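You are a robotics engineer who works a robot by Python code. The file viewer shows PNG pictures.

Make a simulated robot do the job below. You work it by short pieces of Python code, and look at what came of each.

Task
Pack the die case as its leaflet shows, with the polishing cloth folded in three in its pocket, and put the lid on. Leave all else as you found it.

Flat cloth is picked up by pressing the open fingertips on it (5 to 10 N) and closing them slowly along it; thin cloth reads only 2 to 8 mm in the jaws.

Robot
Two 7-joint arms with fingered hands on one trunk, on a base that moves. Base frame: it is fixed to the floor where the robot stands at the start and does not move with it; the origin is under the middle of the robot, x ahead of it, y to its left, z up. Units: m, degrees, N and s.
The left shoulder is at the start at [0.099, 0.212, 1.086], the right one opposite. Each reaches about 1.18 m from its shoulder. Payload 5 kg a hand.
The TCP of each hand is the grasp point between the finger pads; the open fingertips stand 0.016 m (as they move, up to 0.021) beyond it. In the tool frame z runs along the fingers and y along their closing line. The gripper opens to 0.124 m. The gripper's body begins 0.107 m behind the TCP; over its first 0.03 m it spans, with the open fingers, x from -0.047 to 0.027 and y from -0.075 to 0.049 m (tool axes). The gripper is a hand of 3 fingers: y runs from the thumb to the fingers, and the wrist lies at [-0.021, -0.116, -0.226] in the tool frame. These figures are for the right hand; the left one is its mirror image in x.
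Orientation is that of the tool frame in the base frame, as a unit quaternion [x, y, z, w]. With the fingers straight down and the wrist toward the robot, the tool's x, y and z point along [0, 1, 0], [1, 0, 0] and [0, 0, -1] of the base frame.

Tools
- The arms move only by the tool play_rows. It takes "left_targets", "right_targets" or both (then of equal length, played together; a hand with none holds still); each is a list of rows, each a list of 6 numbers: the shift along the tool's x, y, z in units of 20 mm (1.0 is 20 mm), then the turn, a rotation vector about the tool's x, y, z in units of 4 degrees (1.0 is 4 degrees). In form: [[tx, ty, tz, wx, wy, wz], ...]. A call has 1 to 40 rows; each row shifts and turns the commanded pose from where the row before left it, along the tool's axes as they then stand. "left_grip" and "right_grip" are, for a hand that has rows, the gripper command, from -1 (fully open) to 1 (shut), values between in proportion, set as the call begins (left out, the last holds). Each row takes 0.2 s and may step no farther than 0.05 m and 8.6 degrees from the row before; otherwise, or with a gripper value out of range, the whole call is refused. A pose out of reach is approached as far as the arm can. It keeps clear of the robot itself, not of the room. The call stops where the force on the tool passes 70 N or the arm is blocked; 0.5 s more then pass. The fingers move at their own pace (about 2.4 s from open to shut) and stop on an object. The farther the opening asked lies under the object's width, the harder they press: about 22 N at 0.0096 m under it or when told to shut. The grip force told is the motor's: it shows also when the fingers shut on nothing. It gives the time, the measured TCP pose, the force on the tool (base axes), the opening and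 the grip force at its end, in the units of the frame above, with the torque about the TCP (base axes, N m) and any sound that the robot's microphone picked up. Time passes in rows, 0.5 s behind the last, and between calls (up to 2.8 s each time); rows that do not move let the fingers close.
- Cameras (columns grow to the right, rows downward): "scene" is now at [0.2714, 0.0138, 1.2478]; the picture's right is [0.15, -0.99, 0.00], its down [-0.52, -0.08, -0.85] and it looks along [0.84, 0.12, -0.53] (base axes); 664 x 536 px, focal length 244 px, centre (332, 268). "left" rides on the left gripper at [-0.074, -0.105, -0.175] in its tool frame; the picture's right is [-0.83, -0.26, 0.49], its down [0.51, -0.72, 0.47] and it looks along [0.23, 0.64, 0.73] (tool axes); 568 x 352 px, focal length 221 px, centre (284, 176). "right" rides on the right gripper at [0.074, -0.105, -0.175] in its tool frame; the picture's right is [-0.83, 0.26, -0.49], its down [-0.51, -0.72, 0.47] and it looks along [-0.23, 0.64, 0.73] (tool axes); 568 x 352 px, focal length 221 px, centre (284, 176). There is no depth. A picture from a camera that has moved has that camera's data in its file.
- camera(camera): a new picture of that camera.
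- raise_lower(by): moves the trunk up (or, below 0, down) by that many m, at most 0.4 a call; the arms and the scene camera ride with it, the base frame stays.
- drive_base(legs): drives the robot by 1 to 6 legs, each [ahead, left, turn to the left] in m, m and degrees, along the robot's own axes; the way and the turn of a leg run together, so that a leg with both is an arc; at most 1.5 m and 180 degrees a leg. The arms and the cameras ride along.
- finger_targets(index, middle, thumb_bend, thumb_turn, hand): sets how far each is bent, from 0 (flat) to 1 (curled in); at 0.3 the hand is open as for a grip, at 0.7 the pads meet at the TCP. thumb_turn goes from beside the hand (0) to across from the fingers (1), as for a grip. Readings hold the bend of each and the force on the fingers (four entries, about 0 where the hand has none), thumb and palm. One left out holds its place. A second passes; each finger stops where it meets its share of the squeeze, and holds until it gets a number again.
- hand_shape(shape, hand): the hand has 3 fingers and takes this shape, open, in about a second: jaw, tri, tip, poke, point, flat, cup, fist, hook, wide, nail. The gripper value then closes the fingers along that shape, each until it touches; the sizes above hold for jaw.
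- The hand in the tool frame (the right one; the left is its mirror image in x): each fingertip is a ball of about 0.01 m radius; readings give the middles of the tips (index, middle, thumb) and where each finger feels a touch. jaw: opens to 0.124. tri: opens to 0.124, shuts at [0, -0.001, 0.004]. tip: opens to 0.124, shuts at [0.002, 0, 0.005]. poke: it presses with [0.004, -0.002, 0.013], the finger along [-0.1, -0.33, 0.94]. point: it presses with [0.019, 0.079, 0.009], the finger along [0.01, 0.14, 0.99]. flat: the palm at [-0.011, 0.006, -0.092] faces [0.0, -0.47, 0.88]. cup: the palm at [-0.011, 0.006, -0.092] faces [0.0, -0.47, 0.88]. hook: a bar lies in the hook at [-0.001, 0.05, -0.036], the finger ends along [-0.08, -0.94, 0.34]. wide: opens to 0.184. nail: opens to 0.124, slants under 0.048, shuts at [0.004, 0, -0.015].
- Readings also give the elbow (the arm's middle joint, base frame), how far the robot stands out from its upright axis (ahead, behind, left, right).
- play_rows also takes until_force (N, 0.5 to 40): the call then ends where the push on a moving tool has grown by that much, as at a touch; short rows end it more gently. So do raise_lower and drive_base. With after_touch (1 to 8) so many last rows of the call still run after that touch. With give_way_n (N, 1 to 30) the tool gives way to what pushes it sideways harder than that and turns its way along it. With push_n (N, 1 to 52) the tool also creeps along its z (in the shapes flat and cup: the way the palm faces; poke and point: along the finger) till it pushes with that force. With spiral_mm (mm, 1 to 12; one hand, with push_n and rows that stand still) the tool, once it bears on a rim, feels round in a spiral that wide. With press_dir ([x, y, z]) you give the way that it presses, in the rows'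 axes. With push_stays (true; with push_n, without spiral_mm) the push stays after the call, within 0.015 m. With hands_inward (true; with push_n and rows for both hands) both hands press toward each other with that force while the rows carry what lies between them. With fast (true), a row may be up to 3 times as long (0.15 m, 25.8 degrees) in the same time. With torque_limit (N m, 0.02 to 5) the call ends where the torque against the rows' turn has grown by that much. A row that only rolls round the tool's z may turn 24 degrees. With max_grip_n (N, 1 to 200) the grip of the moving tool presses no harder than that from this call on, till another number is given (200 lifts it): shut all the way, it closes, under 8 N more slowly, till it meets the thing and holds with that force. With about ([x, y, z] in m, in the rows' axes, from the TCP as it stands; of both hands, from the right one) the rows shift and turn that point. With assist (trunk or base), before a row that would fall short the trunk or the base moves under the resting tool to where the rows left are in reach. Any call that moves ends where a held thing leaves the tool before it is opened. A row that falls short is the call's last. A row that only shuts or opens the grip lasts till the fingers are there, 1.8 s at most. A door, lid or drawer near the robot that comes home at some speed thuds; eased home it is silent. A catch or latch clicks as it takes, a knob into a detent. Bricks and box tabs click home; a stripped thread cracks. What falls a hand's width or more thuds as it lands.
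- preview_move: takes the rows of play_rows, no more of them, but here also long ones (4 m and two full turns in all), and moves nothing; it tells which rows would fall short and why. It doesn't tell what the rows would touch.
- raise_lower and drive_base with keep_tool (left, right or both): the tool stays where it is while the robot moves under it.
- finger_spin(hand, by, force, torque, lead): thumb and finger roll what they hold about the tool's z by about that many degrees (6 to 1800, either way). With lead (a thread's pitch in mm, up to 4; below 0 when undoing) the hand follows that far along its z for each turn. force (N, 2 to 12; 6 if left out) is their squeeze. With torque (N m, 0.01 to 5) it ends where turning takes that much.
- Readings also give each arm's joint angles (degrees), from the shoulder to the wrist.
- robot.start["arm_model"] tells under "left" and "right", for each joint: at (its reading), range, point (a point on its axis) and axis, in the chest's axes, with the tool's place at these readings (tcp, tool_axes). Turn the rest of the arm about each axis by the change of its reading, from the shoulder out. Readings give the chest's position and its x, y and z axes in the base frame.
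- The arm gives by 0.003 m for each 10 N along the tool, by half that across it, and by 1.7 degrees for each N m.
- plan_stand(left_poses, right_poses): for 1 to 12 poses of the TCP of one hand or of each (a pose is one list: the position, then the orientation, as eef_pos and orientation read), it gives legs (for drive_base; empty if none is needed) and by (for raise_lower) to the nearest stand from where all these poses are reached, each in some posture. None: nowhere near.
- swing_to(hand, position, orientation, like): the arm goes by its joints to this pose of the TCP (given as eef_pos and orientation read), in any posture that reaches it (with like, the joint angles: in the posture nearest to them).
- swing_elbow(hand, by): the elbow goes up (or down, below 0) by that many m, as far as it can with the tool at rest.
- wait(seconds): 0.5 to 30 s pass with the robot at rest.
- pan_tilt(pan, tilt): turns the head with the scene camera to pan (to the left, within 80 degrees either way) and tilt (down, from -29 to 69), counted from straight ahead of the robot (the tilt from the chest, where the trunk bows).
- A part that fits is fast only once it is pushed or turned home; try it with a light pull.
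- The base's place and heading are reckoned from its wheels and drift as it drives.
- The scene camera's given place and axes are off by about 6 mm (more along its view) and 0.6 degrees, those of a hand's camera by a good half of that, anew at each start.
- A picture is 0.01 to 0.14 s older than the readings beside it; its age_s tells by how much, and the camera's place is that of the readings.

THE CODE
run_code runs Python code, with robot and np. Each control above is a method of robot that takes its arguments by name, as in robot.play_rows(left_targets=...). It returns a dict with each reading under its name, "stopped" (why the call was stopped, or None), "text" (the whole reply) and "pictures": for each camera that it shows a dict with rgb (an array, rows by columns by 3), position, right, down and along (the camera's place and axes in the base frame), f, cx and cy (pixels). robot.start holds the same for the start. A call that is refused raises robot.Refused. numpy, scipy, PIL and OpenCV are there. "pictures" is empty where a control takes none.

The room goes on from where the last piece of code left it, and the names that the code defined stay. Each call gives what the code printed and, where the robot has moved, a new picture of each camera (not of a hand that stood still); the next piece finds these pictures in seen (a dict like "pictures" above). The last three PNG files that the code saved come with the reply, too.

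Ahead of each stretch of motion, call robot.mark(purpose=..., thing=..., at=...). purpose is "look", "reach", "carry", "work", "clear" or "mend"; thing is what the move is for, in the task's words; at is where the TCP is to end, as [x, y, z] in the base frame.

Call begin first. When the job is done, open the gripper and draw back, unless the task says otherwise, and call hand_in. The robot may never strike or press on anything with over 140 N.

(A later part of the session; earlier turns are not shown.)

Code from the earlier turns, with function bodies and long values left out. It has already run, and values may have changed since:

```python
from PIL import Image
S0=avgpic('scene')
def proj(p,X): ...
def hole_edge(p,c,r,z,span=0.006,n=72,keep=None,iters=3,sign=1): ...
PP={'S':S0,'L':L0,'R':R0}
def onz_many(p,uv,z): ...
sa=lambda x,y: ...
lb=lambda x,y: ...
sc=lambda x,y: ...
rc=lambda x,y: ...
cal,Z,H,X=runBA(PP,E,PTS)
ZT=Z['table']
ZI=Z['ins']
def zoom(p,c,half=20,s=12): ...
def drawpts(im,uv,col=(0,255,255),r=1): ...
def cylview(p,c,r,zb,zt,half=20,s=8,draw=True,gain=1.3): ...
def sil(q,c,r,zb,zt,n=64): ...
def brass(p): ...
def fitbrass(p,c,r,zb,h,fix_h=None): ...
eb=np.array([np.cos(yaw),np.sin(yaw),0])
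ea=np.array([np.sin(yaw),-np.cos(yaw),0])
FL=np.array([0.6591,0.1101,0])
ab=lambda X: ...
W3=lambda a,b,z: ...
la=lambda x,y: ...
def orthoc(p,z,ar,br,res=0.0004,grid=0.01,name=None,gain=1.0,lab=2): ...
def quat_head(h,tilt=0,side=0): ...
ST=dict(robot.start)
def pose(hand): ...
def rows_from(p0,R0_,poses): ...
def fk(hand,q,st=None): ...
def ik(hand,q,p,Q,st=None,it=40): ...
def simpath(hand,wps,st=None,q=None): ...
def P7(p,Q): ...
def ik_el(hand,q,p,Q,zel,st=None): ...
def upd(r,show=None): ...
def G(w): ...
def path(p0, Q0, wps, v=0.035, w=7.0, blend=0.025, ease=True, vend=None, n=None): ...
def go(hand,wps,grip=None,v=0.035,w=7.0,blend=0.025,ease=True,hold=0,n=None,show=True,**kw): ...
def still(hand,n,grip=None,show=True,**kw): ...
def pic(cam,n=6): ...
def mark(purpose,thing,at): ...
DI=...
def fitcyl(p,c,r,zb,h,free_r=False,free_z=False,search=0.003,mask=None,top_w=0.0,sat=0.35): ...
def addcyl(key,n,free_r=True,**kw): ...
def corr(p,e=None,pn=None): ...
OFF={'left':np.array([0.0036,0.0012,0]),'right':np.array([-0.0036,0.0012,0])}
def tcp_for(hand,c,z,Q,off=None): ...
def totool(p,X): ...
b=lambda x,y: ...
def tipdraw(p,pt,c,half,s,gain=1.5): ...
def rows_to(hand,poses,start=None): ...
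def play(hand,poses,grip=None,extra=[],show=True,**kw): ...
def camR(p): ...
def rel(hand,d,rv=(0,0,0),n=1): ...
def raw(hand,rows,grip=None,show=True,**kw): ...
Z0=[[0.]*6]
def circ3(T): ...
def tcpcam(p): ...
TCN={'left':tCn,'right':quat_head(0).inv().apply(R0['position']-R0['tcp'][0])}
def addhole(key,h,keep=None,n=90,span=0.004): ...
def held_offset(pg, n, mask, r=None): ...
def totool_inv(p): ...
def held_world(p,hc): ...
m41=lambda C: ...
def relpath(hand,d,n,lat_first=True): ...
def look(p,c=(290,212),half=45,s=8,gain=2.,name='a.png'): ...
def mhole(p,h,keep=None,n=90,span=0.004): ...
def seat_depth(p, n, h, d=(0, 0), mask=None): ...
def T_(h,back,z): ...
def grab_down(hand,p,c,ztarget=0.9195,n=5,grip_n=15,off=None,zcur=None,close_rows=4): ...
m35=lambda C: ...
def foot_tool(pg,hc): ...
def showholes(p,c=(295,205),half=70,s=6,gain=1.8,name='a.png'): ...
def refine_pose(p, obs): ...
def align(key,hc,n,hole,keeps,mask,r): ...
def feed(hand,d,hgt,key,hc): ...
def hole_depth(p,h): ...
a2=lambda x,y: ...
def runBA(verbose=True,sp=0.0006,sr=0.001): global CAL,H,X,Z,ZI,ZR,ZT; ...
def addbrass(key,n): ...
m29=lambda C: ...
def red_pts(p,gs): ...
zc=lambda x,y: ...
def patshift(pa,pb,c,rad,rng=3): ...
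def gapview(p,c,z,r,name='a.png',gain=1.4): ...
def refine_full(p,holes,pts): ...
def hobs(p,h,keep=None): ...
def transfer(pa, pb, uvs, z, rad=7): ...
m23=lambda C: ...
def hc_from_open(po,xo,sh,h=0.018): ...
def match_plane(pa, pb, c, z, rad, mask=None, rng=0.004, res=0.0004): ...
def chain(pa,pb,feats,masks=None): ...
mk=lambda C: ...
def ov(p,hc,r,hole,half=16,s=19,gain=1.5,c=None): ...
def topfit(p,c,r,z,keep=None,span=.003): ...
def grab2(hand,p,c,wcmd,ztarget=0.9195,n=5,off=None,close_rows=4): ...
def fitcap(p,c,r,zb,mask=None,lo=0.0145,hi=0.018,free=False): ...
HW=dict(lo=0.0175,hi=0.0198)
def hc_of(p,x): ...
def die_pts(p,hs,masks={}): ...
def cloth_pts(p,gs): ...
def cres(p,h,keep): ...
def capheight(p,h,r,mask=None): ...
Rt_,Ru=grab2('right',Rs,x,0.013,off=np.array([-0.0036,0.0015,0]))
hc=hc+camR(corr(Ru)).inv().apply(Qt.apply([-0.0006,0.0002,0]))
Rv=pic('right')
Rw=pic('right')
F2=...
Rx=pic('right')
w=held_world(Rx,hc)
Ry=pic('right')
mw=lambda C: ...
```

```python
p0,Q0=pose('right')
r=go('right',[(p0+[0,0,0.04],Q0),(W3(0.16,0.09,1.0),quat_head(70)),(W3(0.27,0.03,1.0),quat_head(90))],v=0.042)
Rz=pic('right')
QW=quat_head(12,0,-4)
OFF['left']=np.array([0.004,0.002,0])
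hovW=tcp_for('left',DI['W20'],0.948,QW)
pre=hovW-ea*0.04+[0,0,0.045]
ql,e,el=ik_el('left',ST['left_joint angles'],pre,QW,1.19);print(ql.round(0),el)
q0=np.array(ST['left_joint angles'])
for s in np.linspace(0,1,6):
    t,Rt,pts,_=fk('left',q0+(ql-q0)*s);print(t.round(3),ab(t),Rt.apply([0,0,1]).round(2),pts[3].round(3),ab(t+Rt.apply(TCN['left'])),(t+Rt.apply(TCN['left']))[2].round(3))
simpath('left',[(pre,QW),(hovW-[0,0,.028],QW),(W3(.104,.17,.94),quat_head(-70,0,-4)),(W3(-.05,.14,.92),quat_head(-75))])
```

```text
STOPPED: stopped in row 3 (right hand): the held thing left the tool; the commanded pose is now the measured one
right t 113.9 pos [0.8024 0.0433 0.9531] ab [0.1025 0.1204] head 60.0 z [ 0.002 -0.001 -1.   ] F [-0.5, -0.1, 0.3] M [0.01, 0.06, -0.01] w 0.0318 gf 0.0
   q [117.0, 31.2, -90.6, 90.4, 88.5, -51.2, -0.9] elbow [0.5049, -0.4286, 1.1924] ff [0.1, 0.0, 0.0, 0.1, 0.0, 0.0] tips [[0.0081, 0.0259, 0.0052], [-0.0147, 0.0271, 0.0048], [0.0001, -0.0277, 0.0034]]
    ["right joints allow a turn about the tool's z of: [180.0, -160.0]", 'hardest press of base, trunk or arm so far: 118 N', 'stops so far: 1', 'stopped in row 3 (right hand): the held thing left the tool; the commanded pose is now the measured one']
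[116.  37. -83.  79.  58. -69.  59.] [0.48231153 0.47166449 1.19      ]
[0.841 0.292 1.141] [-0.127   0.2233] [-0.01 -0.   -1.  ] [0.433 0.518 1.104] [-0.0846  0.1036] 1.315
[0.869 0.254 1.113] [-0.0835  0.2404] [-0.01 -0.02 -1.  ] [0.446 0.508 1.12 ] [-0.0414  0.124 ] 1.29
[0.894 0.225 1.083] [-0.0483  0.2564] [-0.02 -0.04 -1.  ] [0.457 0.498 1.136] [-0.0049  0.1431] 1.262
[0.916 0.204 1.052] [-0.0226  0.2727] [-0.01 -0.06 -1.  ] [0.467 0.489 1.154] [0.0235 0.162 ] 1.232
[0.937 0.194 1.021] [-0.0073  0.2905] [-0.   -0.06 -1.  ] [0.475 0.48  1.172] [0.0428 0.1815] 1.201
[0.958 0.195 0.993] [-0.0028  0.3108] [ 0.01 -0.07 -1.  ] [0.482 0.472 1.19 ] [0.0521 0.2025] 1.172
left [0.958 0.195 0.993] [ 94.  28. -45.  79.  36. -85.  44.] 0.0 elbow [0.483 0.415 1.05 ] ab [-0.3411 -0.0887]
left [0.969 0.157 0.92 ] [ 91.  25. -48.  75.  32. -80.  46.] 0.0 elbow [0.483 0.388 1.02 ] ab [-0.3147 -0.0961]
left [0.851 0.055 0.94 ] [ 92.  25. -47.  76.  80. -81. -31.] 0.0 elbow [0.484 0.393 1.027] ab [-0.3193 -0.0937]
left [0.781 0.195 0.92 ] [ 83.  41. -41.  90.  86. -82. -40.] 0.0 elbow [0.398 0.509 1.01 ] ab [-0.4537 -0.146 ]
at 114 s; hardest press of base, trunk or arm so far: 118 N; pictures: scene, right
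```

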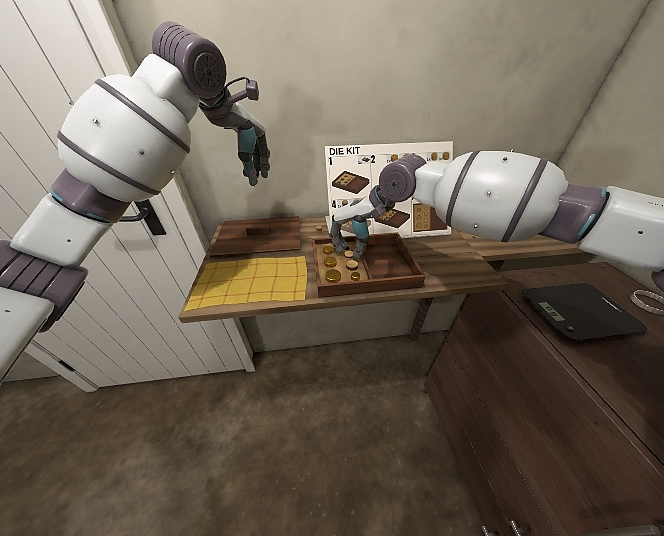

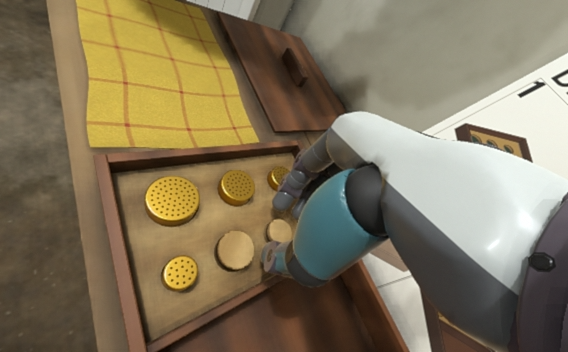

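```python
print(capheight(Rz,'R3',.0132,lambda C:(C[:,0]<290)&(C[:,1]<238)))
p0,Q0=pose('right')
r=go('right',[(p0+[0,0,0.028],Q0),(W3(0.16,0.09,1.0),quat_head(70)),(W3(0.27,0.03,1.0),quat_head(90))],v=0.042)
if not r.get('stopped'):
    Rz=pic('right')
    mark('reach','smallest wooden piece',[hovW[0],hovW[1],0.9205])
    r=upd(robot.swing_to(hand='left',position=pre.tolist(),orientation=QW.as_quat().tolist(),like=ql.tolist()),'left')
    Lg=pic('left');PP['Lg']=Lg
    x=fitcap(Lg,DI['W20'],.0102,ZT,**HW);print(x)
    Image.fromarray(cylview(Lg,x,.0102,ZT,ZT+.0198,40,8,gain=1.5)).save('a.png')
```

```text
[6.124 0.012]
right t 115.8 pos [ 0.7582 -0.1429  0.9989] ab [0.2702 0.0284] head 90.0 z [ 0.002  0.    -1.   ] F [-0.9, 0.7, -0.2] M [0.0, 0.02, -0.03] w 0.0321 gf 0.1
   q [114.6, 46.4, -81.3, 89.9, 114.5, -70.2, -50.6] elbow [0.4321, -0.5371, 1.1869] ff [0.0, 0.1, 0.1, 0.0, 0.0, 0.0] tips [[0.0081, 0.0259, 0.0052], [-0.0147, 0.0271, 0.0048], [0.0001, -0.0277, 0.0034]]
    ["right joints allow a turn about the tool's z of: [220.0, -130.0]", 'hardest press of base, trunk or arm so far: 118 N', 'stops so far: 1']
left t 117.9 pos [0.9572 0.1952 0.9947] ab [-0.0029  0.31  ] head 11.7 z [ 0.014 -0.071 -0.997] F [0.3, -0.1, 0.7] M [-0.03, 0.0, 0.03] w 0.0336 gf 0.0
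   q [113.8, 36.7, -80.0, 78.2, 56.3, -70.7, 57.5] elbow [0.4815, 0.4684, 1.1783] ff [0.1, 0.0, 0.1, 0.0, 0.0, 0.0] tips [[-0.0095, 0.0265, 0.0049], [0.0164, 0.0267, 0.0055], [0.0006, -0.028, 0.0039]]
    ['hardest press of base, trunk or arm so far: 118 N', 'stops so far: 1']
[0.96904479 0.1613643  0.0102    ]
at 118 s; hardest press of base, trunk or arm so far: 118 N; pictures: scene, right, left, a.png
```

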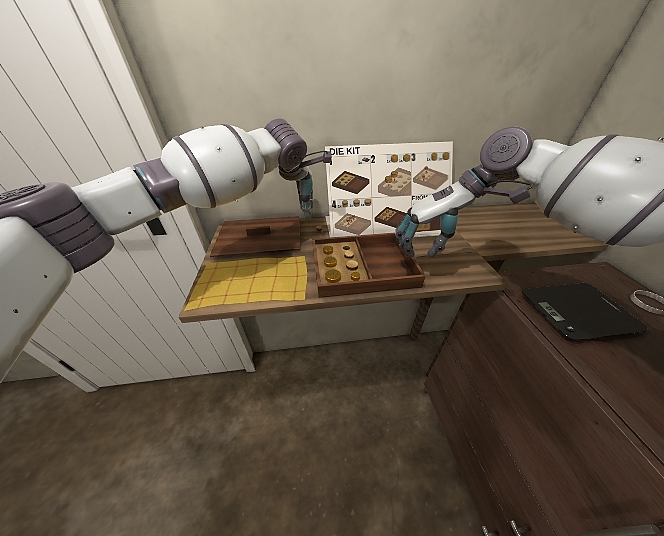

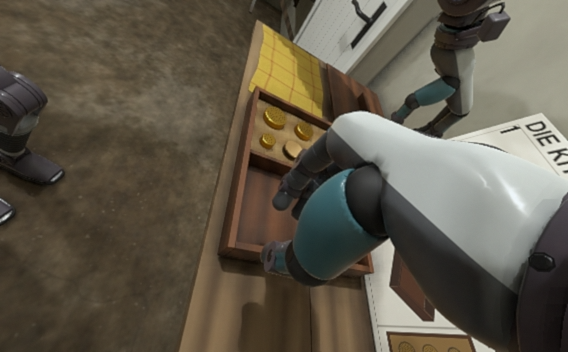

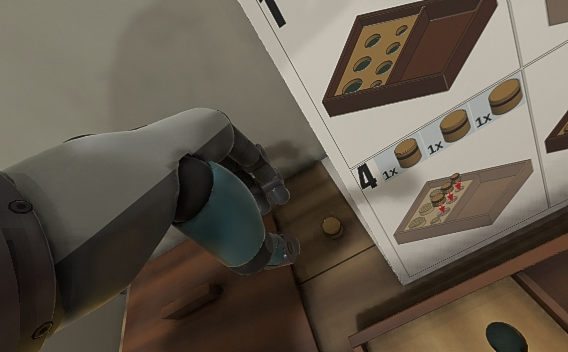

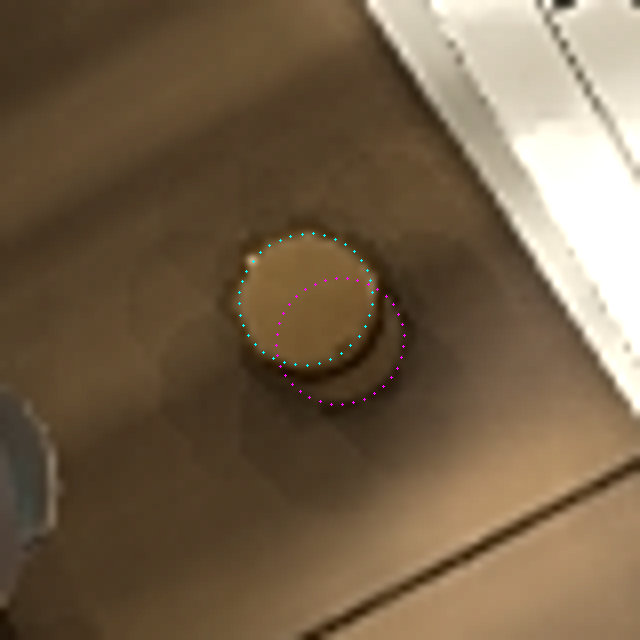

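```python
hovW=tcp_for('left',x,0.944,QW,np.array([0.0035,0.002]))
r=go('left',[(hovW-ea*0.006+[0,0,0.012],QW),(hovW,QW)],v=0.02,blend=0.012)
Lh=pic('left');PP['Lh']=Lh
x=fitcap(Lh,x,.0102,ZT,mask=lambda C:C[:,1]<238,**HW);print(x)
t,Qt=tcpcam(Lh);print(t,quat_head(12).inv().apply([x[0],x[1],t[2]]-t))
Image.fromarray(np.hstack([cylview(Lh,x,.0102,ZT,ZT+.0198,40,8,gain=1.8),tipdraw(Lh,Lh,(290,215),80,4,1.8)])).save('a.png')
```

```text
left t 119.4 pos [0.9689 0.1585 0.9422] ab [0.0356 0.3115] head 12.3 z [ 0.016 -0.069 -0.997] F [0.1, -0.1, -0.1] M [0.02, -0.01, -0.04] w 0.0336 gf 0.1
   q [110.5, 32.5, -80.5, 75.3, 52.4, -68.8, 60.5] elbow [0.4963, 0.4398, 1.1523] ff [0.1, 0.0, 0.1, 0.0, 0.0, 0.0] tips [[-0.0095, 0.0265, 0.0049], [0.0164, 0.0267, 0.0055], [0.0006, -0.028, 0.0039]]
    ["left joints allow a turn about the tool's z of: [100.0, -90.0]", 'hardest press of base, trunk or arm so far: 118 N', 'stops so far: 1']
[0.96898422 0.15924685 0.0102    ]
[0.96981764 0.15829126 0.94081311] [ 0.00110799 -0.00061653  0.        ]
at 119 s; hardest press of base, trunk or arm so far: 118 N; pictures: scene, left, a.png
```

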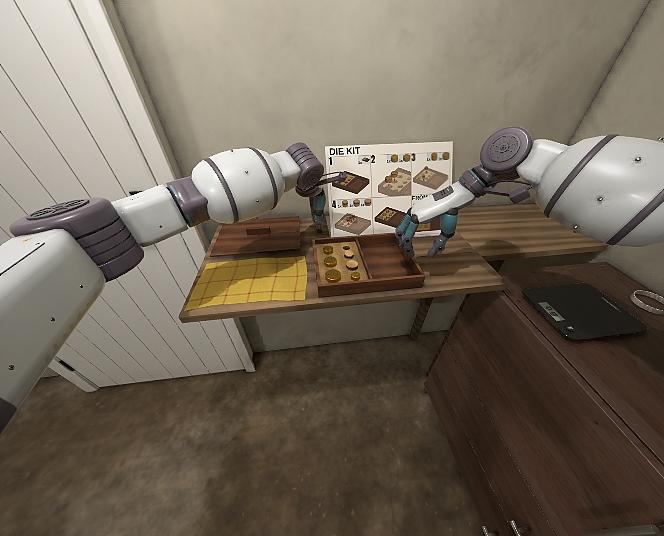

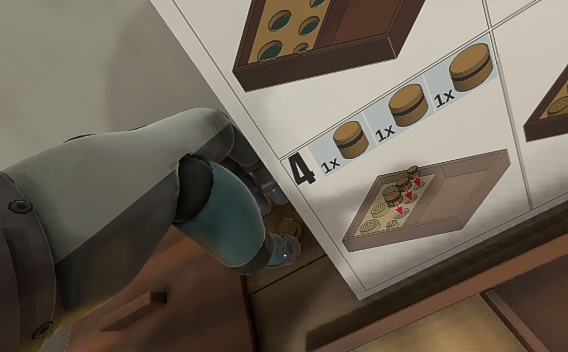

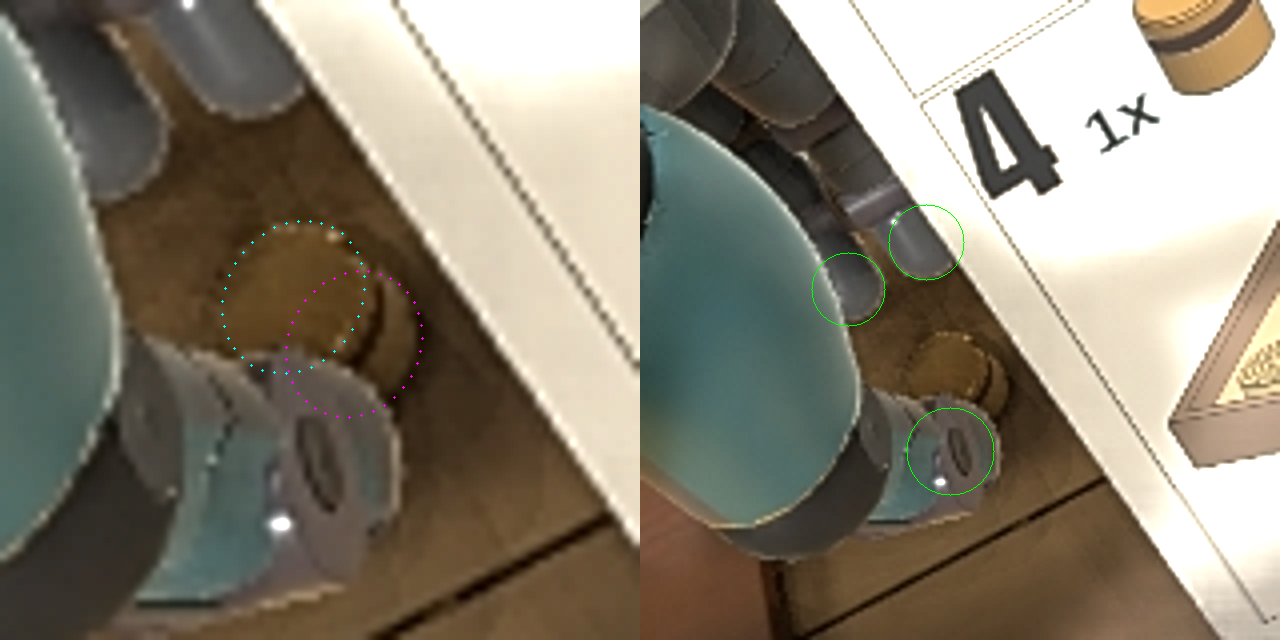

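```python
d=quat_head(12).apply([-0.0015,-0.0016,0]);d[2]=0.9205-0.9418
r=raw('left',relpath('left',d,5),until_force=2.5)
Li=pic('left')
if not r.get('stopped'):
    raw('left',Z0*4,grip=G(0.008),max_grip_n=15)
    Lj=pic('left');print(circ3(ST['left_touch']) if all(isinstance(a,list) for a in ST['left_touch']) else ST['left_touch'])
    Image.fromarray(np.hstack([look(p,c=(286,224),half=25,s=13,gain=2.2,name=None) for p in(Li,Lj)])).save('a.png')
```

```text
left t 120.9 pos [0.9674 0.1557 0.9204] ab [0.0379 0.3093] head 12.3 z [ 0.015 -0.071 -0.997] F [0.2, 0.4, -0.3] M [-0.02, -0.02, -0.01] w 0.0336 gf 0.0
   q [109.8, 32.4, -82.2, 75.2, 51.9, -67.1, 61.8] elbow [0.4941, 0.4389, 1.1481] ff [0.0, 0.0, 0.0, 0.0, 0.1, 0.1] tips [[-0.0095, 0.0265, 0.0049], [0.0164, 0.0267, 0.0055], [0.0006, -0.028, 0.0039]]
    ["left joints allow a turn about the tool's z of: [100.0, -90.0]", 'hardest press of base, trunk or arm so far: 118 N', 'stops so far: 1']
left t 122.4 pos [0.9676 0.1558 0.9206] ab [0.0379 0.3096] head 12.3 z [ 0.015 -0.071 -0.997] F [-0.8, 0.2, 0.1] M [-0.02, -0.04, -0.03] w 0.0127 gf 7.8
   q [109.8, 32.4, -82.2, 75.2, 51.9, -67.1, 61.8] elbow [0.4941, 0.4389, 1.1481] ff [3.9, 4.5, 0.1, 0.0, 5.0, 0.0] tips [[-0.0071, 0.0119, 0.0038], [0.0155, 0.0161, 0.0046], [-0.0004, -0.0162, 0.0038]]
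    ['left_mean force: [0.01, -0.09, 0.19]', 'left_touch: [[-0.0024, 0.008, 0.0036], [0.0112, 0.0107, 0.0039], [0.0006, -0.0093, 0.0036]]', 'right_mean force: [-0.04, -0.06, -0.06]', "left joints allow a turn about the tool's z of: [100.0, -90.0]", 'hardest press of base, trunk or arm so far: 118 N', 'stops so far: 1']
(array([0.00614283, 0.0005713 ]), np.float64(0.01132102160414854))
at 122 s; hardest press of base, trunk or arm so far: 118 N; pictures: scene, left, a.png
```

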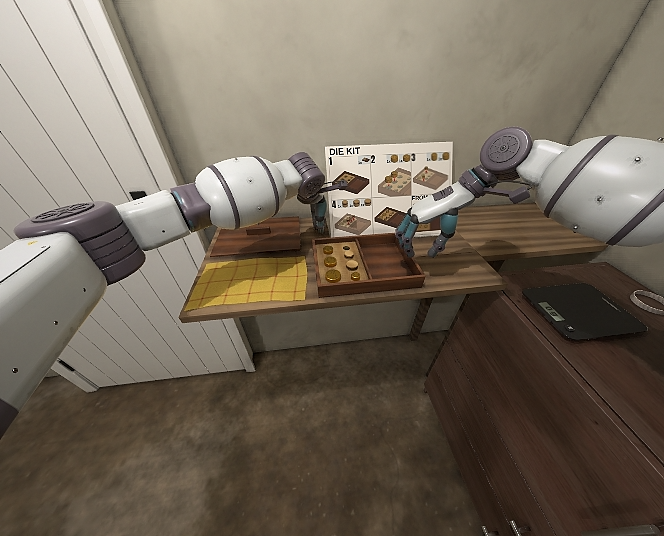

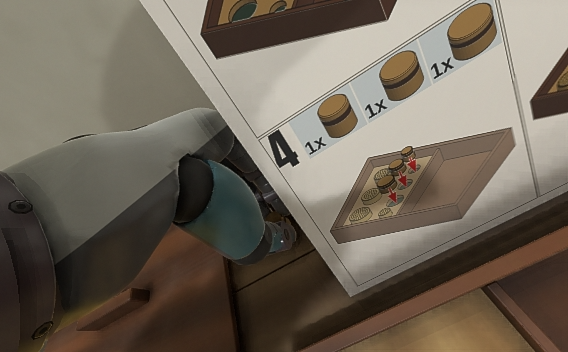

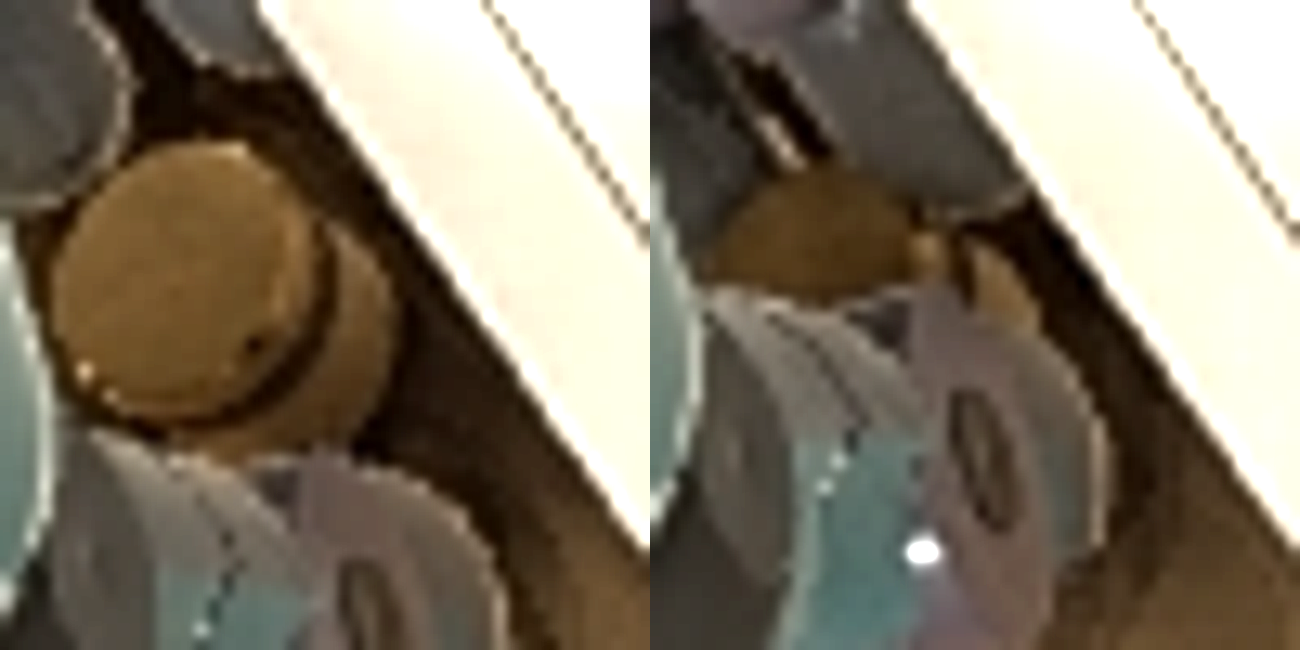

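```python
xo=fitcap(Li,x,.0102,ZT,**HW);print(xo,foot_tool(Li,hc_of(Li,xo)))
xg=fitcyl(Lj,xo,.0102,ZT,.0198,mask=lambda C:(C[:,1]<221)|((C[:,0]>286)&(C[:,1]<224)),search=.003);print(xg)
hc=hc_of(Lj,xg);ft=foot_tool(Lj,hc);print(ft)
im0=np.hstack([cylview(Li,xo,.0102,ZT,ZT+.0198,20,10,gain=2.2),cylview(Lj,xg,.0102,ZT,ZT+.0198,20,10,gain=2.2)])
p0,Q0=pose('left');Q=quat_head(-70,0,-4)
end=np.array([*H['R4'][:2],ZI+0.009])-Q.apply(ft)
mark('carry','smallest wooden piece',end-[0,0,0.012])
wps=[(p0+[0,0,0.02]-ea*0.006,Q0),(W3(0.005,0.29,0.985),Q0),(W3(0.005,0.20,0.99),quat_head(-10,0,-4)),(W3(0.07,0.165,0.99),quat_head(-62,0,-4)),(end+[0,0,0.03],Q),(end,Q)]
# clearance of the hand to the leaflet along the path
def leaf_clear(p,Q):
    pts=np.array([[-.031,.05,-.045],[-.02,.06,-.045],[.017,.072,-.04],[.03,.065,-.04],[-.027,.045,-.11],[.03,.049,-.11],[-.027,0,-.13],[-.027,-.04,-.09],[-.095,-.09,-.17],[-.06,-.085,-.155],[0,.02,-.15],[-.02,.03,0]])
    Wp=p+Q.apply(pts);A=(Wp-FL)@ea;B=(Wp-FL)@eb;h=Wp[:,2]-ZT
    front=((0.228+0.55*h)-B)*0.876;side=0.068-A
    return np.max([front,side],0).min()
print([round(leaf_clear(p,q)*1000) for p,q in path(p0,Q0,wps,v=0.034,blend=0.018)])
Image.fromarray(im0).save('a.png')
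```

```text
[0.96801276 0.16118348 0.0102    ] [0.00623606 0.00173765 0.01954623]
[0.96712164 0.16191026 0.0102    ]
[0.00708701 0.00081576 0.0197264 ]
[3, 9, 19, 30, 28, 23, 36, 40, 31, 34, 40, 47, 55, 64, 72, 77, 80, 75, 70, 67]
at 122 s; hardest press of base, trunk or arm so far: 118 N; pictures: a.png
```

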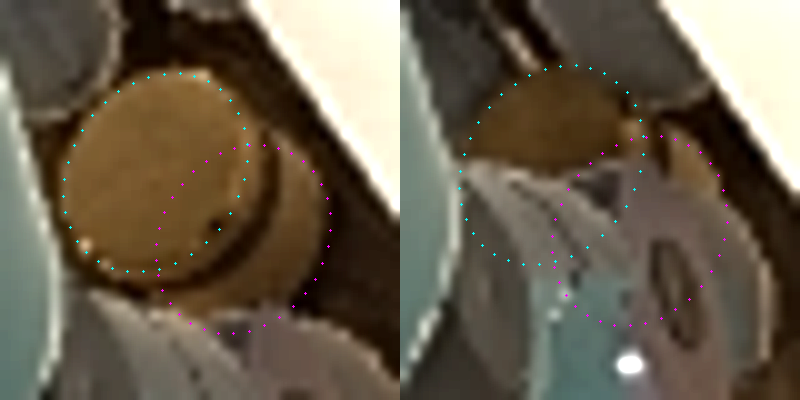

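```python
r=go('left',wps,v=0.034,blend=0.018)
Lk=pic('left');PP['Lk']=Lk
w=held_world(Lk,hc);print('foot',w,'shift',(H['R4'][:2]-w[:2])*1000)
Image.fromarray(np.hstack([ov(Lk,hc,.0102,'R4',half=20,s=19,gain=1.6),showholes(Lk,c=(330,230),half=95,s=4,gain=1.5,name=None)])).save('a.png')
```

```text
left t 126.8 pos [0.844  0.0536 0.9557] ab [0.1036 0.1633] head -69.8 z [-0.068 -0.018 -0.998] F [0.7, -0.4, -0.2] M [0.01, 0.04, -0.01] w 0.0124 gf 9.6
   q [107.1, 33.0, -73.5, 77.3, 98.7, -66.4, -29.4] elbow [0.4877, 0.4445, 1.132] ff [3.2, 7.1, 0.0, 0.1, 7.3, 0.1] tips [[-0.0088, 0.0127, 0.0035], [0.0153, 0.0163, 0.0058], [-0.0004, -0.0162, 0.0038]]
    ['left_touch: [[-0.0032, 0.0064, 0.0039], [0.0109, 0.0102, 0.0061], [0.0019, -0.0081, 0.0031]]', "left joints allow a turn about the tool's z of: [90.0, -210.0]", 'hardest press of base, trunk or arm so far: 118 N', 'stops so far: 1']
foot [0.85111448 0.05548197 0.93524362] shift [-0.62982009 -0.98350824]
at 127 s; hardest press of base, trunk or arm so far: 118 N; pictures: scene, left, a.png
```

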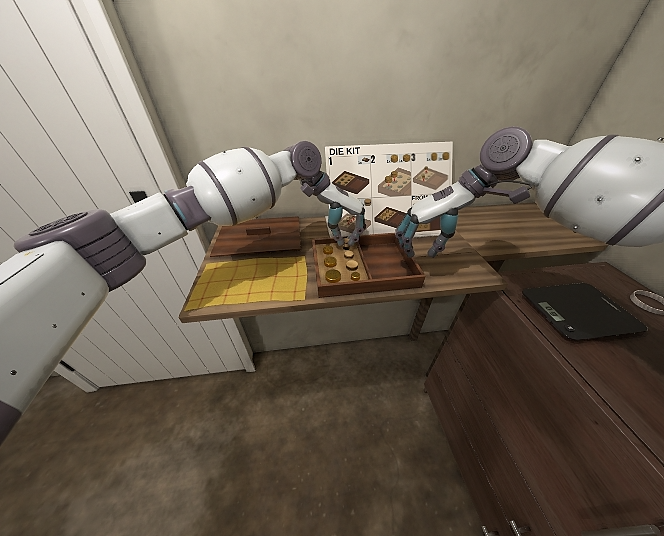

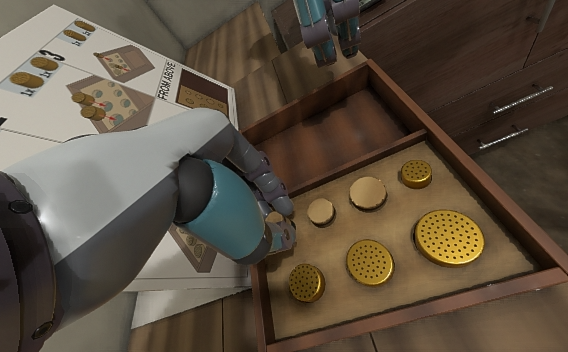

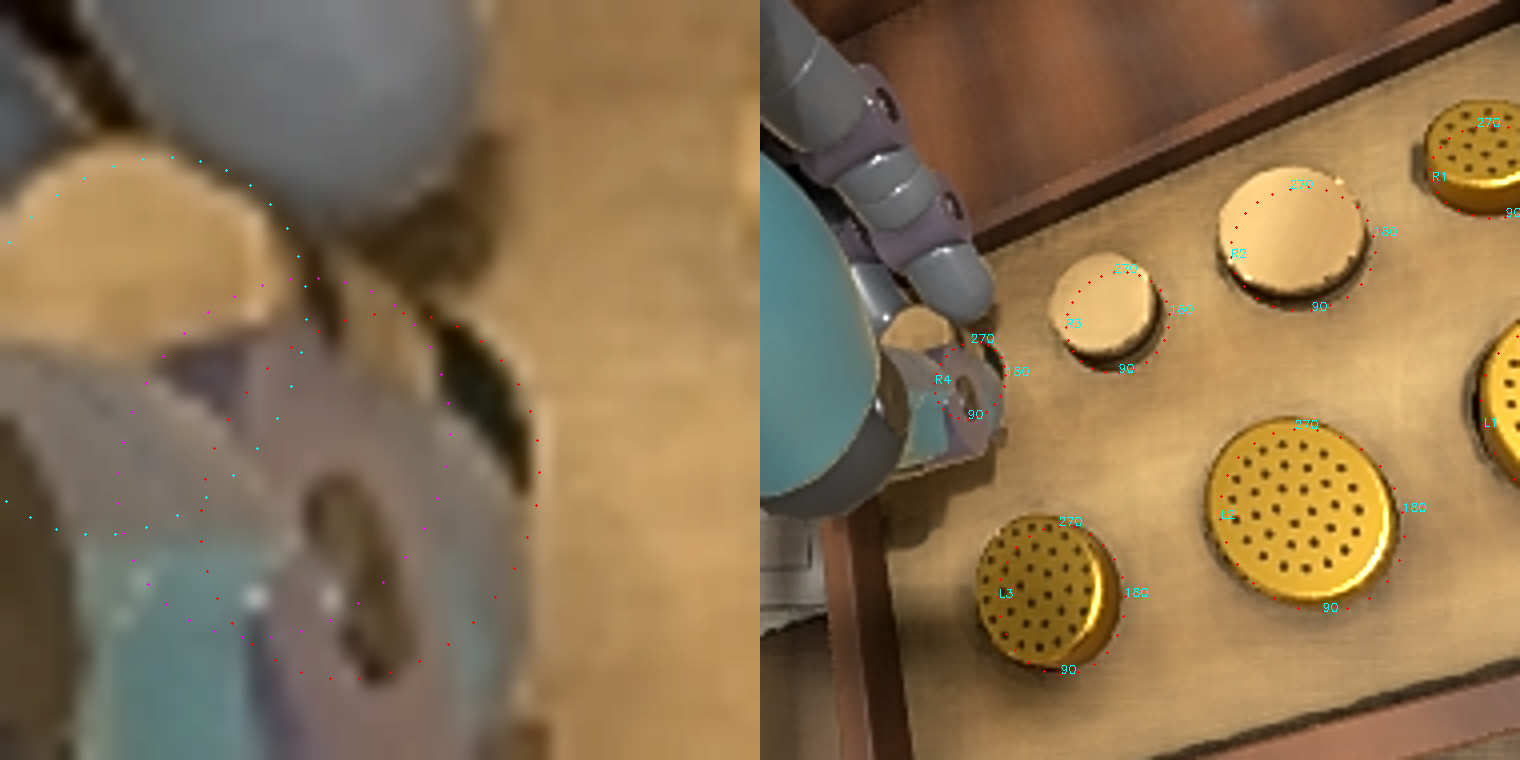

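```python
def wood_pts(p,hs):
    out=[]
    for h in hs:
        r_={'R2':.0162,'R3':.0132}[h];x=fitcap(p,H[h],r_,ZI-0.008,**HW);print(h,((x[:2]-H[h][:2])*1000).round(2))
        out.append((np.array([*H[h][:2],ZI+.0105]),proj(corr(p),[x[0],x[1],ZI+.0105]),0.4))
    return out
pts=die_pts(Lk,['L1','L2','L3','R1'])+wood_pts(Lk,['R2','R3'])
refine_full(Lk,{'R4':cres(Lk,'R4',lambda t:(t>175)&(t<240))},pts)
w=held_world(Lk,hc);d=H['R4'][:2]-w[:2];print('foot',w,(w[2]-ZI)*1000,'shift',d*1000)
if np.linalg.norm(d)<0.004:
    r=raw('left',rel('left',[d[0],d[1],-(w[2]-ZI-0.003)],n=2))
    Ll=pic('left')
    F3=[(H['L1'][:2],ZI+.010,0.016,None),(H['L2'][:2],ZI+.010,0.014,None),(H['L3'][:2],ZI+.010,0.011,None),(H['R1'][:2],ZI+.010,0.010,None),(H['R3'][:2],ZI+.0105,0.017,None),(H['R2'][:2],ZI+.0105,0.02,None)]
    refine_full(Ll,{},chain(Lk,Ll,F3))
    w=held_world(Ll,hc);print('foot',w,(w[2]-ZI)*1000,'shift',(H['R4'][:2]-w[:2])*1000)
    Image.fromarray(np.hstack([ov(p,hc,.0102,'R4',half=20,s=17,gain=1.6) for p in(Lk,Ll)])).save('a.png')
```

```text
L1 [ 0.56 -0.07] 43.0
L2 [1.1  0.02] 36.6
L3 [ 0.   -1.13] 29.2
R1 [ 1.17 -0.84] 25.3
R2 [ 1.08 -0.04]
R3 [ 0.54 -0.6 ]
pn [ 0.34  0.1  -0.84] [-0.01  0.   -0.  ] cost 8.27
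foot [0.85048546 0.05604387 0.93564694] 10.193822268134255 shift [-0.0007989  -1.54541035]
left t 127.5 pos [0.8448 0.0511 0.9484] ab [0.1062 0.1634] head -69.7 z [-0.068 -0.018 -0.998] F [0.6, 0.4, -0.4] M [0.02, -0.03, -0.03] w 0.0124 gf 10.0
   q [106.6, 32.7, -73.6, 77.2, 98.4, -66.0, -29.5] elbow [0.4885, 0.444, 1.125] ff [3.3, 7.2, 0.0, 0.0, 7.3, 0.0] tips [[-0.0088, 0.0127, 0.0035], [0.0153, 0.0163, 0.0058], [-0.0004, -0.0162, 0.0038]]
    ['left_touch: [[-0.0036, 0.0065, 0.0037], [0.0106, 0.0095, 0.0048], [0.0018, -0.0076, 0.0035]]', "left joints allow a turn about the tool's z of: [90.0, -210.0]", 'hardest press of base, trunk or arm so far: 118 N', 'stops so far: 1']
match [0.712 0.077] [0.1  1.37] 0.99
match [0.77  0.093] [0.18 1.34] 0.99
match [0.825 0.108] [0.24 1.29] 0.98
match [0.717 0.018] [0.07 1.39] 0.98
match [0.809 0.043] [0.07 1.28] 0.97
match [0.762 0.03 ] [0.12 1.35] 0.98
pn [ 0.2  -1.07  0.68] [ 0.01 -0.01 -0.03] cost 1.67
foot [0.85058993 0.05384278 0.92805524] 2.6021211341528128 shift [-0.10527083  0.65567908]
at 128 s; hardest press of base, trunk or arm so far: 118 N; pictures: scene, left, a.png
```

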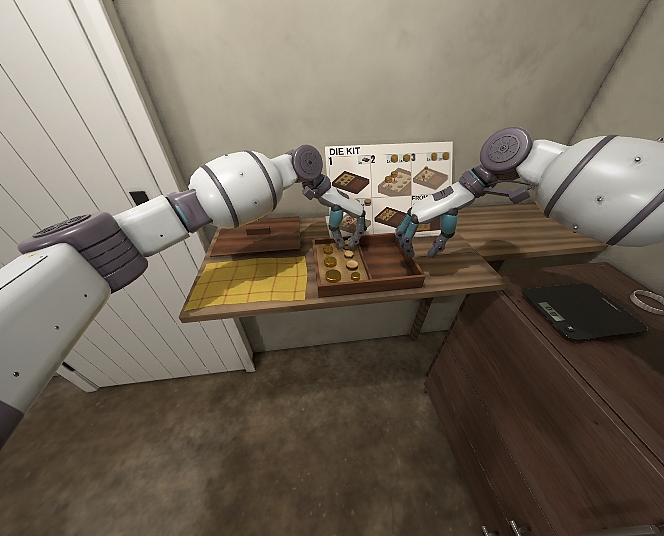

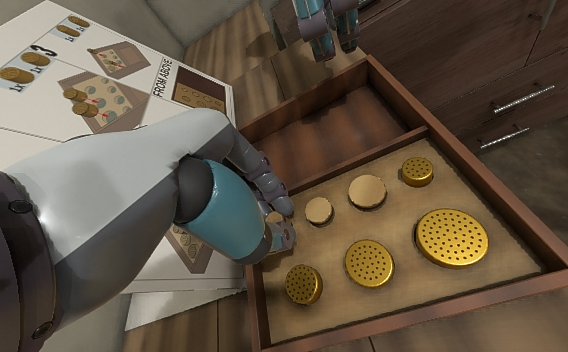

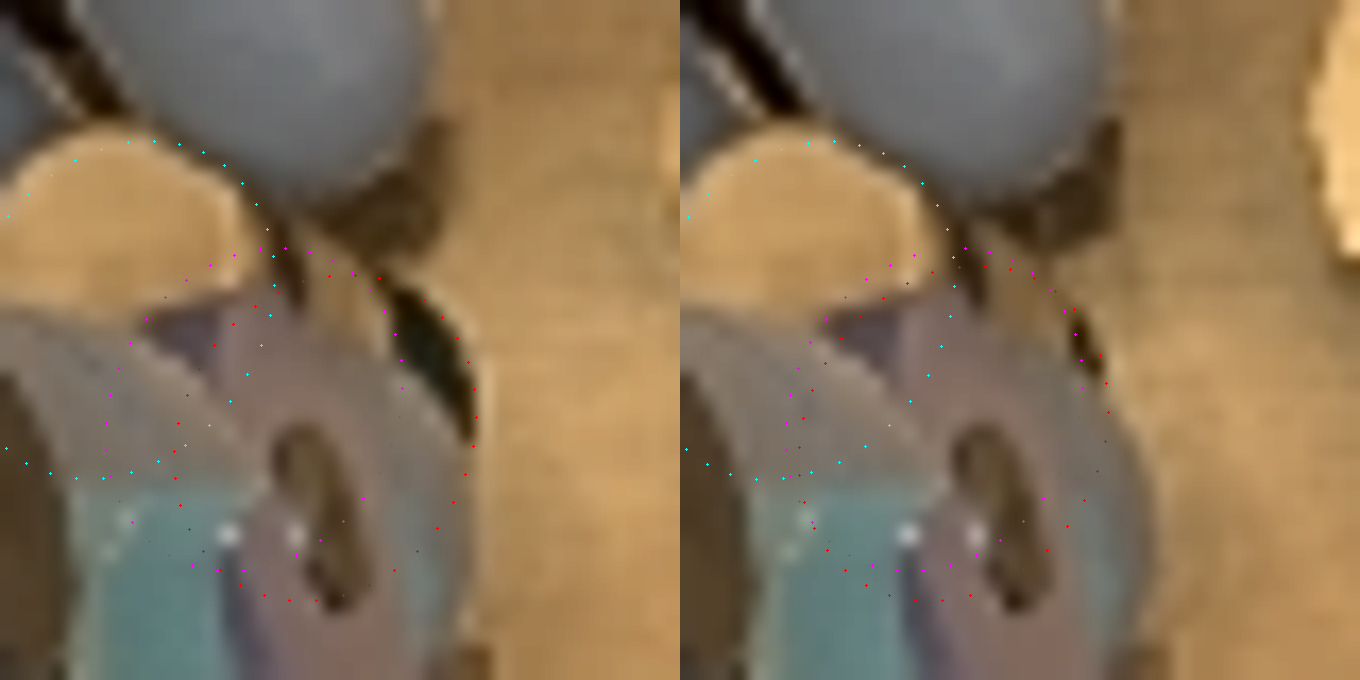

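```python
r=raw('left',rel('left',[0,0.0006,-0.0008])+rel('left',[0,0,-0.007],n=6),until_force=2.0)
Lm=pic('left');refine_full(Lm,{},chain(Lk,Lm,F3))
w=held_world(Lm,hc);print('foot',w,'depth',(ZI-w[2])*1000,'shift',(H['R4'][:2]-w[:2])*1000,patshift(Ll,Lm,(277,217),5,2))
Image.fromarray(np.hstack([ov(p,hc,.0102,'R4',half=20,s=17,gain=1.6) for p in(Ll,Lm)])).save('a.png')
```

```text
STOPPED: stopped in row 7 (left hand): the force on the tool changed by as much as was asked; the commanded pose now lies on the row's line, as far along as the tool got
left t 129.6 pos [0.8446 0.052  0.9416] ab [0.1053 0.1634] head -69.7 z [-0.067 -0.02  -0.998] F [-0.4, -0.1, 0.7] M [0.0, -0.02, -0.01] w 0.0118 gf 9.0
   q [106.1, 32.8, -73.5, 77.1, 98.1, -65.7, -29.8] elbow [0.4911, 0.4431, 1.126] ff [3.2, 7.9, 0.0, 0.1, 6.8, 0.1] tips [[-0.008, 0.012, 0.0043], [0.016, 0.0155, 0.0052], [-0.0004, -0.0162, 0.0038]]
    ['left_touch: [[-0.0012, 0.0081, 0.0043], [0.0116, 0.0098, 0.0049], [0.0016, -0.0076, 0.003]]', "left joints allow a turn about the tool's z of: [90.0, -210.0]", 'hardest press of base, trunk or arm so far: 118 N', 'stops so far: 1', "stopped in row 7 (left hand): the force on the tool changed by as much as was asked; the commanded pose now lies on the row's line, as far along as the tool got"]
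match [0.712 0.077] [ 0.69 -0.68] 0.99
match [0.77  0.093] [ 0.8 -0.7] 0.99
match [0.825 0.108] [ 0.87 -0.7 ] 0.97
match [0.717 0.018] [ 0.69 -0.69] 0.97
match [0.809 0.043] [ 0.73 -0.7 ] 0.97
match [0.762 0.03 ] [ 0.7  -0.71] 0.98
pn [ 0.66  0.46 -0.48] [-0.01  0.01 -0.02] cost 1.08
foot [0.8506576  0.05467492 0.92188788] depth 3.5652385390892993 shift [-0.17294112 -0.17645351] [ 0.99 -0.1   0.1 ]
at 130 s; hardest press of base, trunk or arm so far: 118 N; pictures: scene, left, a.png
```

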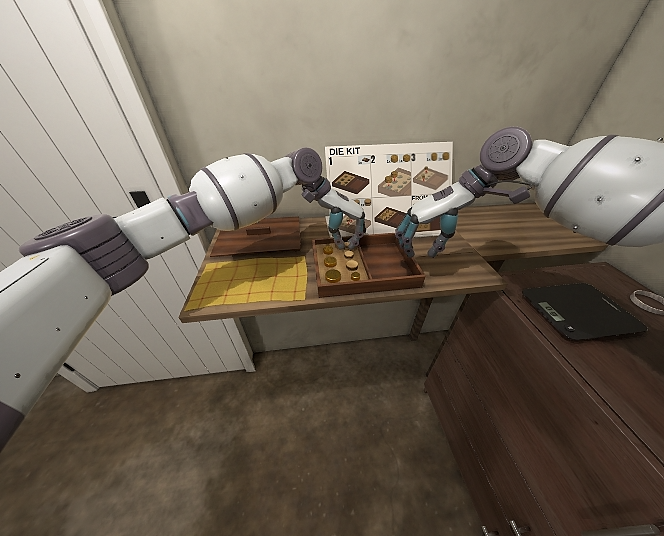

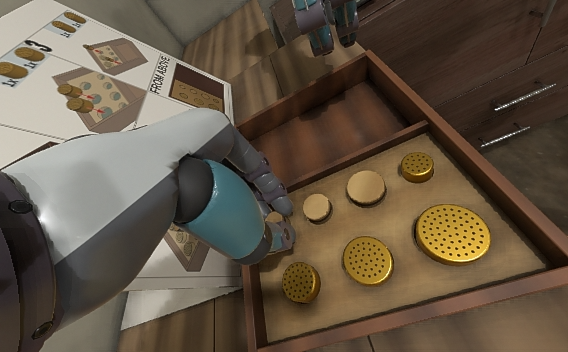

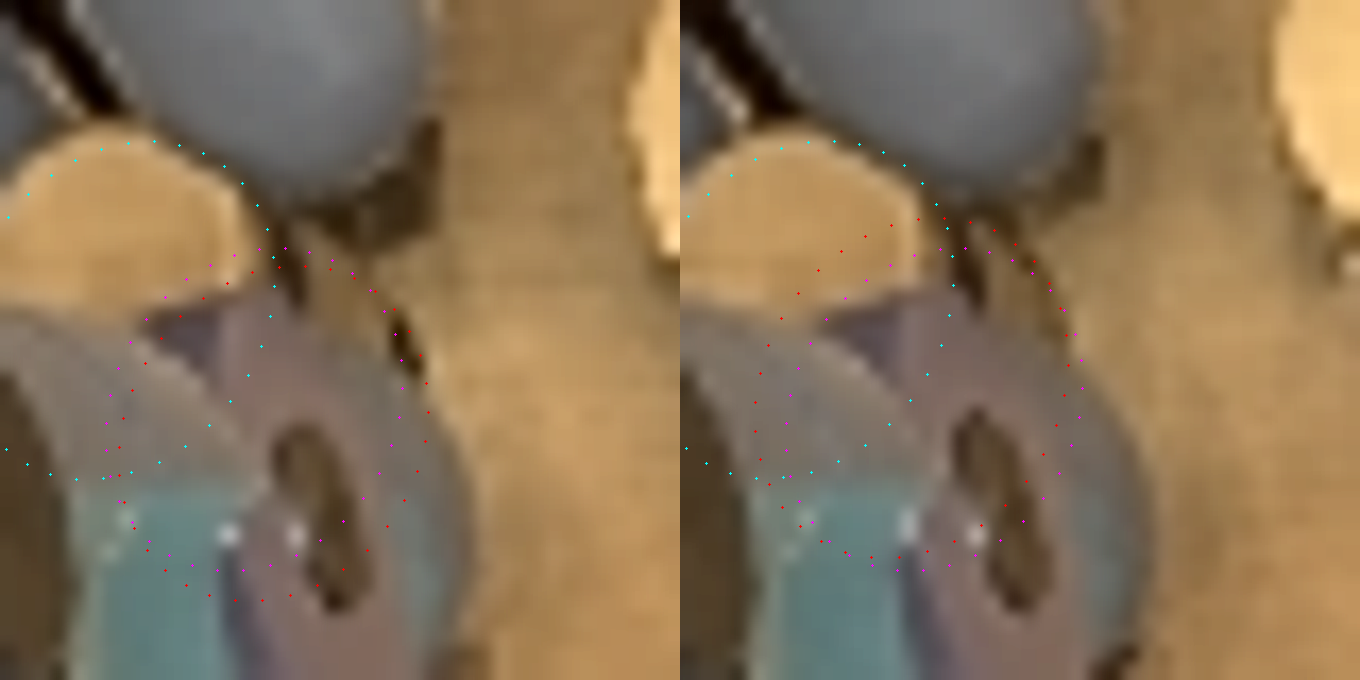

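```python
mark('clear','smallest wooden piece',ST['left_eef_pos'])
r=raw('left',Z0*2,grip=G(0.022))
Ln=pic('left');Ln['pn']=Lm['pn']
mw=lambda C:(C[:,1]<222)&(C[:,0]>270)
print(capheight(Lm,'R4',.0102,mw),capheight(Ln,'R4',.0102,mw),capheight(Ln,'R3',.0132),capheight(Ln,'R2',.0162))
Image.fromarray(np.hstack([look(p,c=(286,224),half=25,s=12,gain=1.5,name=None) for p in(Lm,Ln)])).save('a.png')
Image.fromarray(np.vstack([orthoc(p,Z['cloth'],(-.36,.02),(-.03,.21),res=.0005,gain=1.2) for p in(S0,Rv)])).save('b.png')
```

```text
left t 130.9 pos [0.8451 0.0536 0.9427] ab [0.1039 0.1643] head -69.7 z [-0.067 -0.02  -0.998] F [-0.6, 1.3, 2.1] M [-0.01, -0.04, 0.05] w 0.0224 gf 0.1
   q [106.1, 32.8, -73.5, 77.2, 98.1, -65.6, -29.8] elbow [0.4879, 0.4438, 1.1272] ff [0.0, 2.6, 0.0, 0.0, 0.0, 0.1] tips [[-0.008, 0.0187, 0.0054], [0.0171, 0.0204, 0.0044], [-0.0016, -0.0216, 0.0032]]
    ['left_mean force: [-0.35, 0.5, 0.87]', 'left_touch: [-, [0.0171, 0.037, 0.0054], -]', 'right_mean force: [0.29, -0.09, -0.07]', "left joints allow a turn about the tool's z of: [90.0, -210.0]", 'hardest press of base, trunk or arm so far: 118 N', 'stops so far: 1']
[4.1998 0.0165] [6.704  0.0115] [6.0468 0.012 ] [5.5823 0.0115]
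at 131 s; hardest press of base, trunk or arm so far: 118 N; pictures: scene, left, a.png, b.png
```

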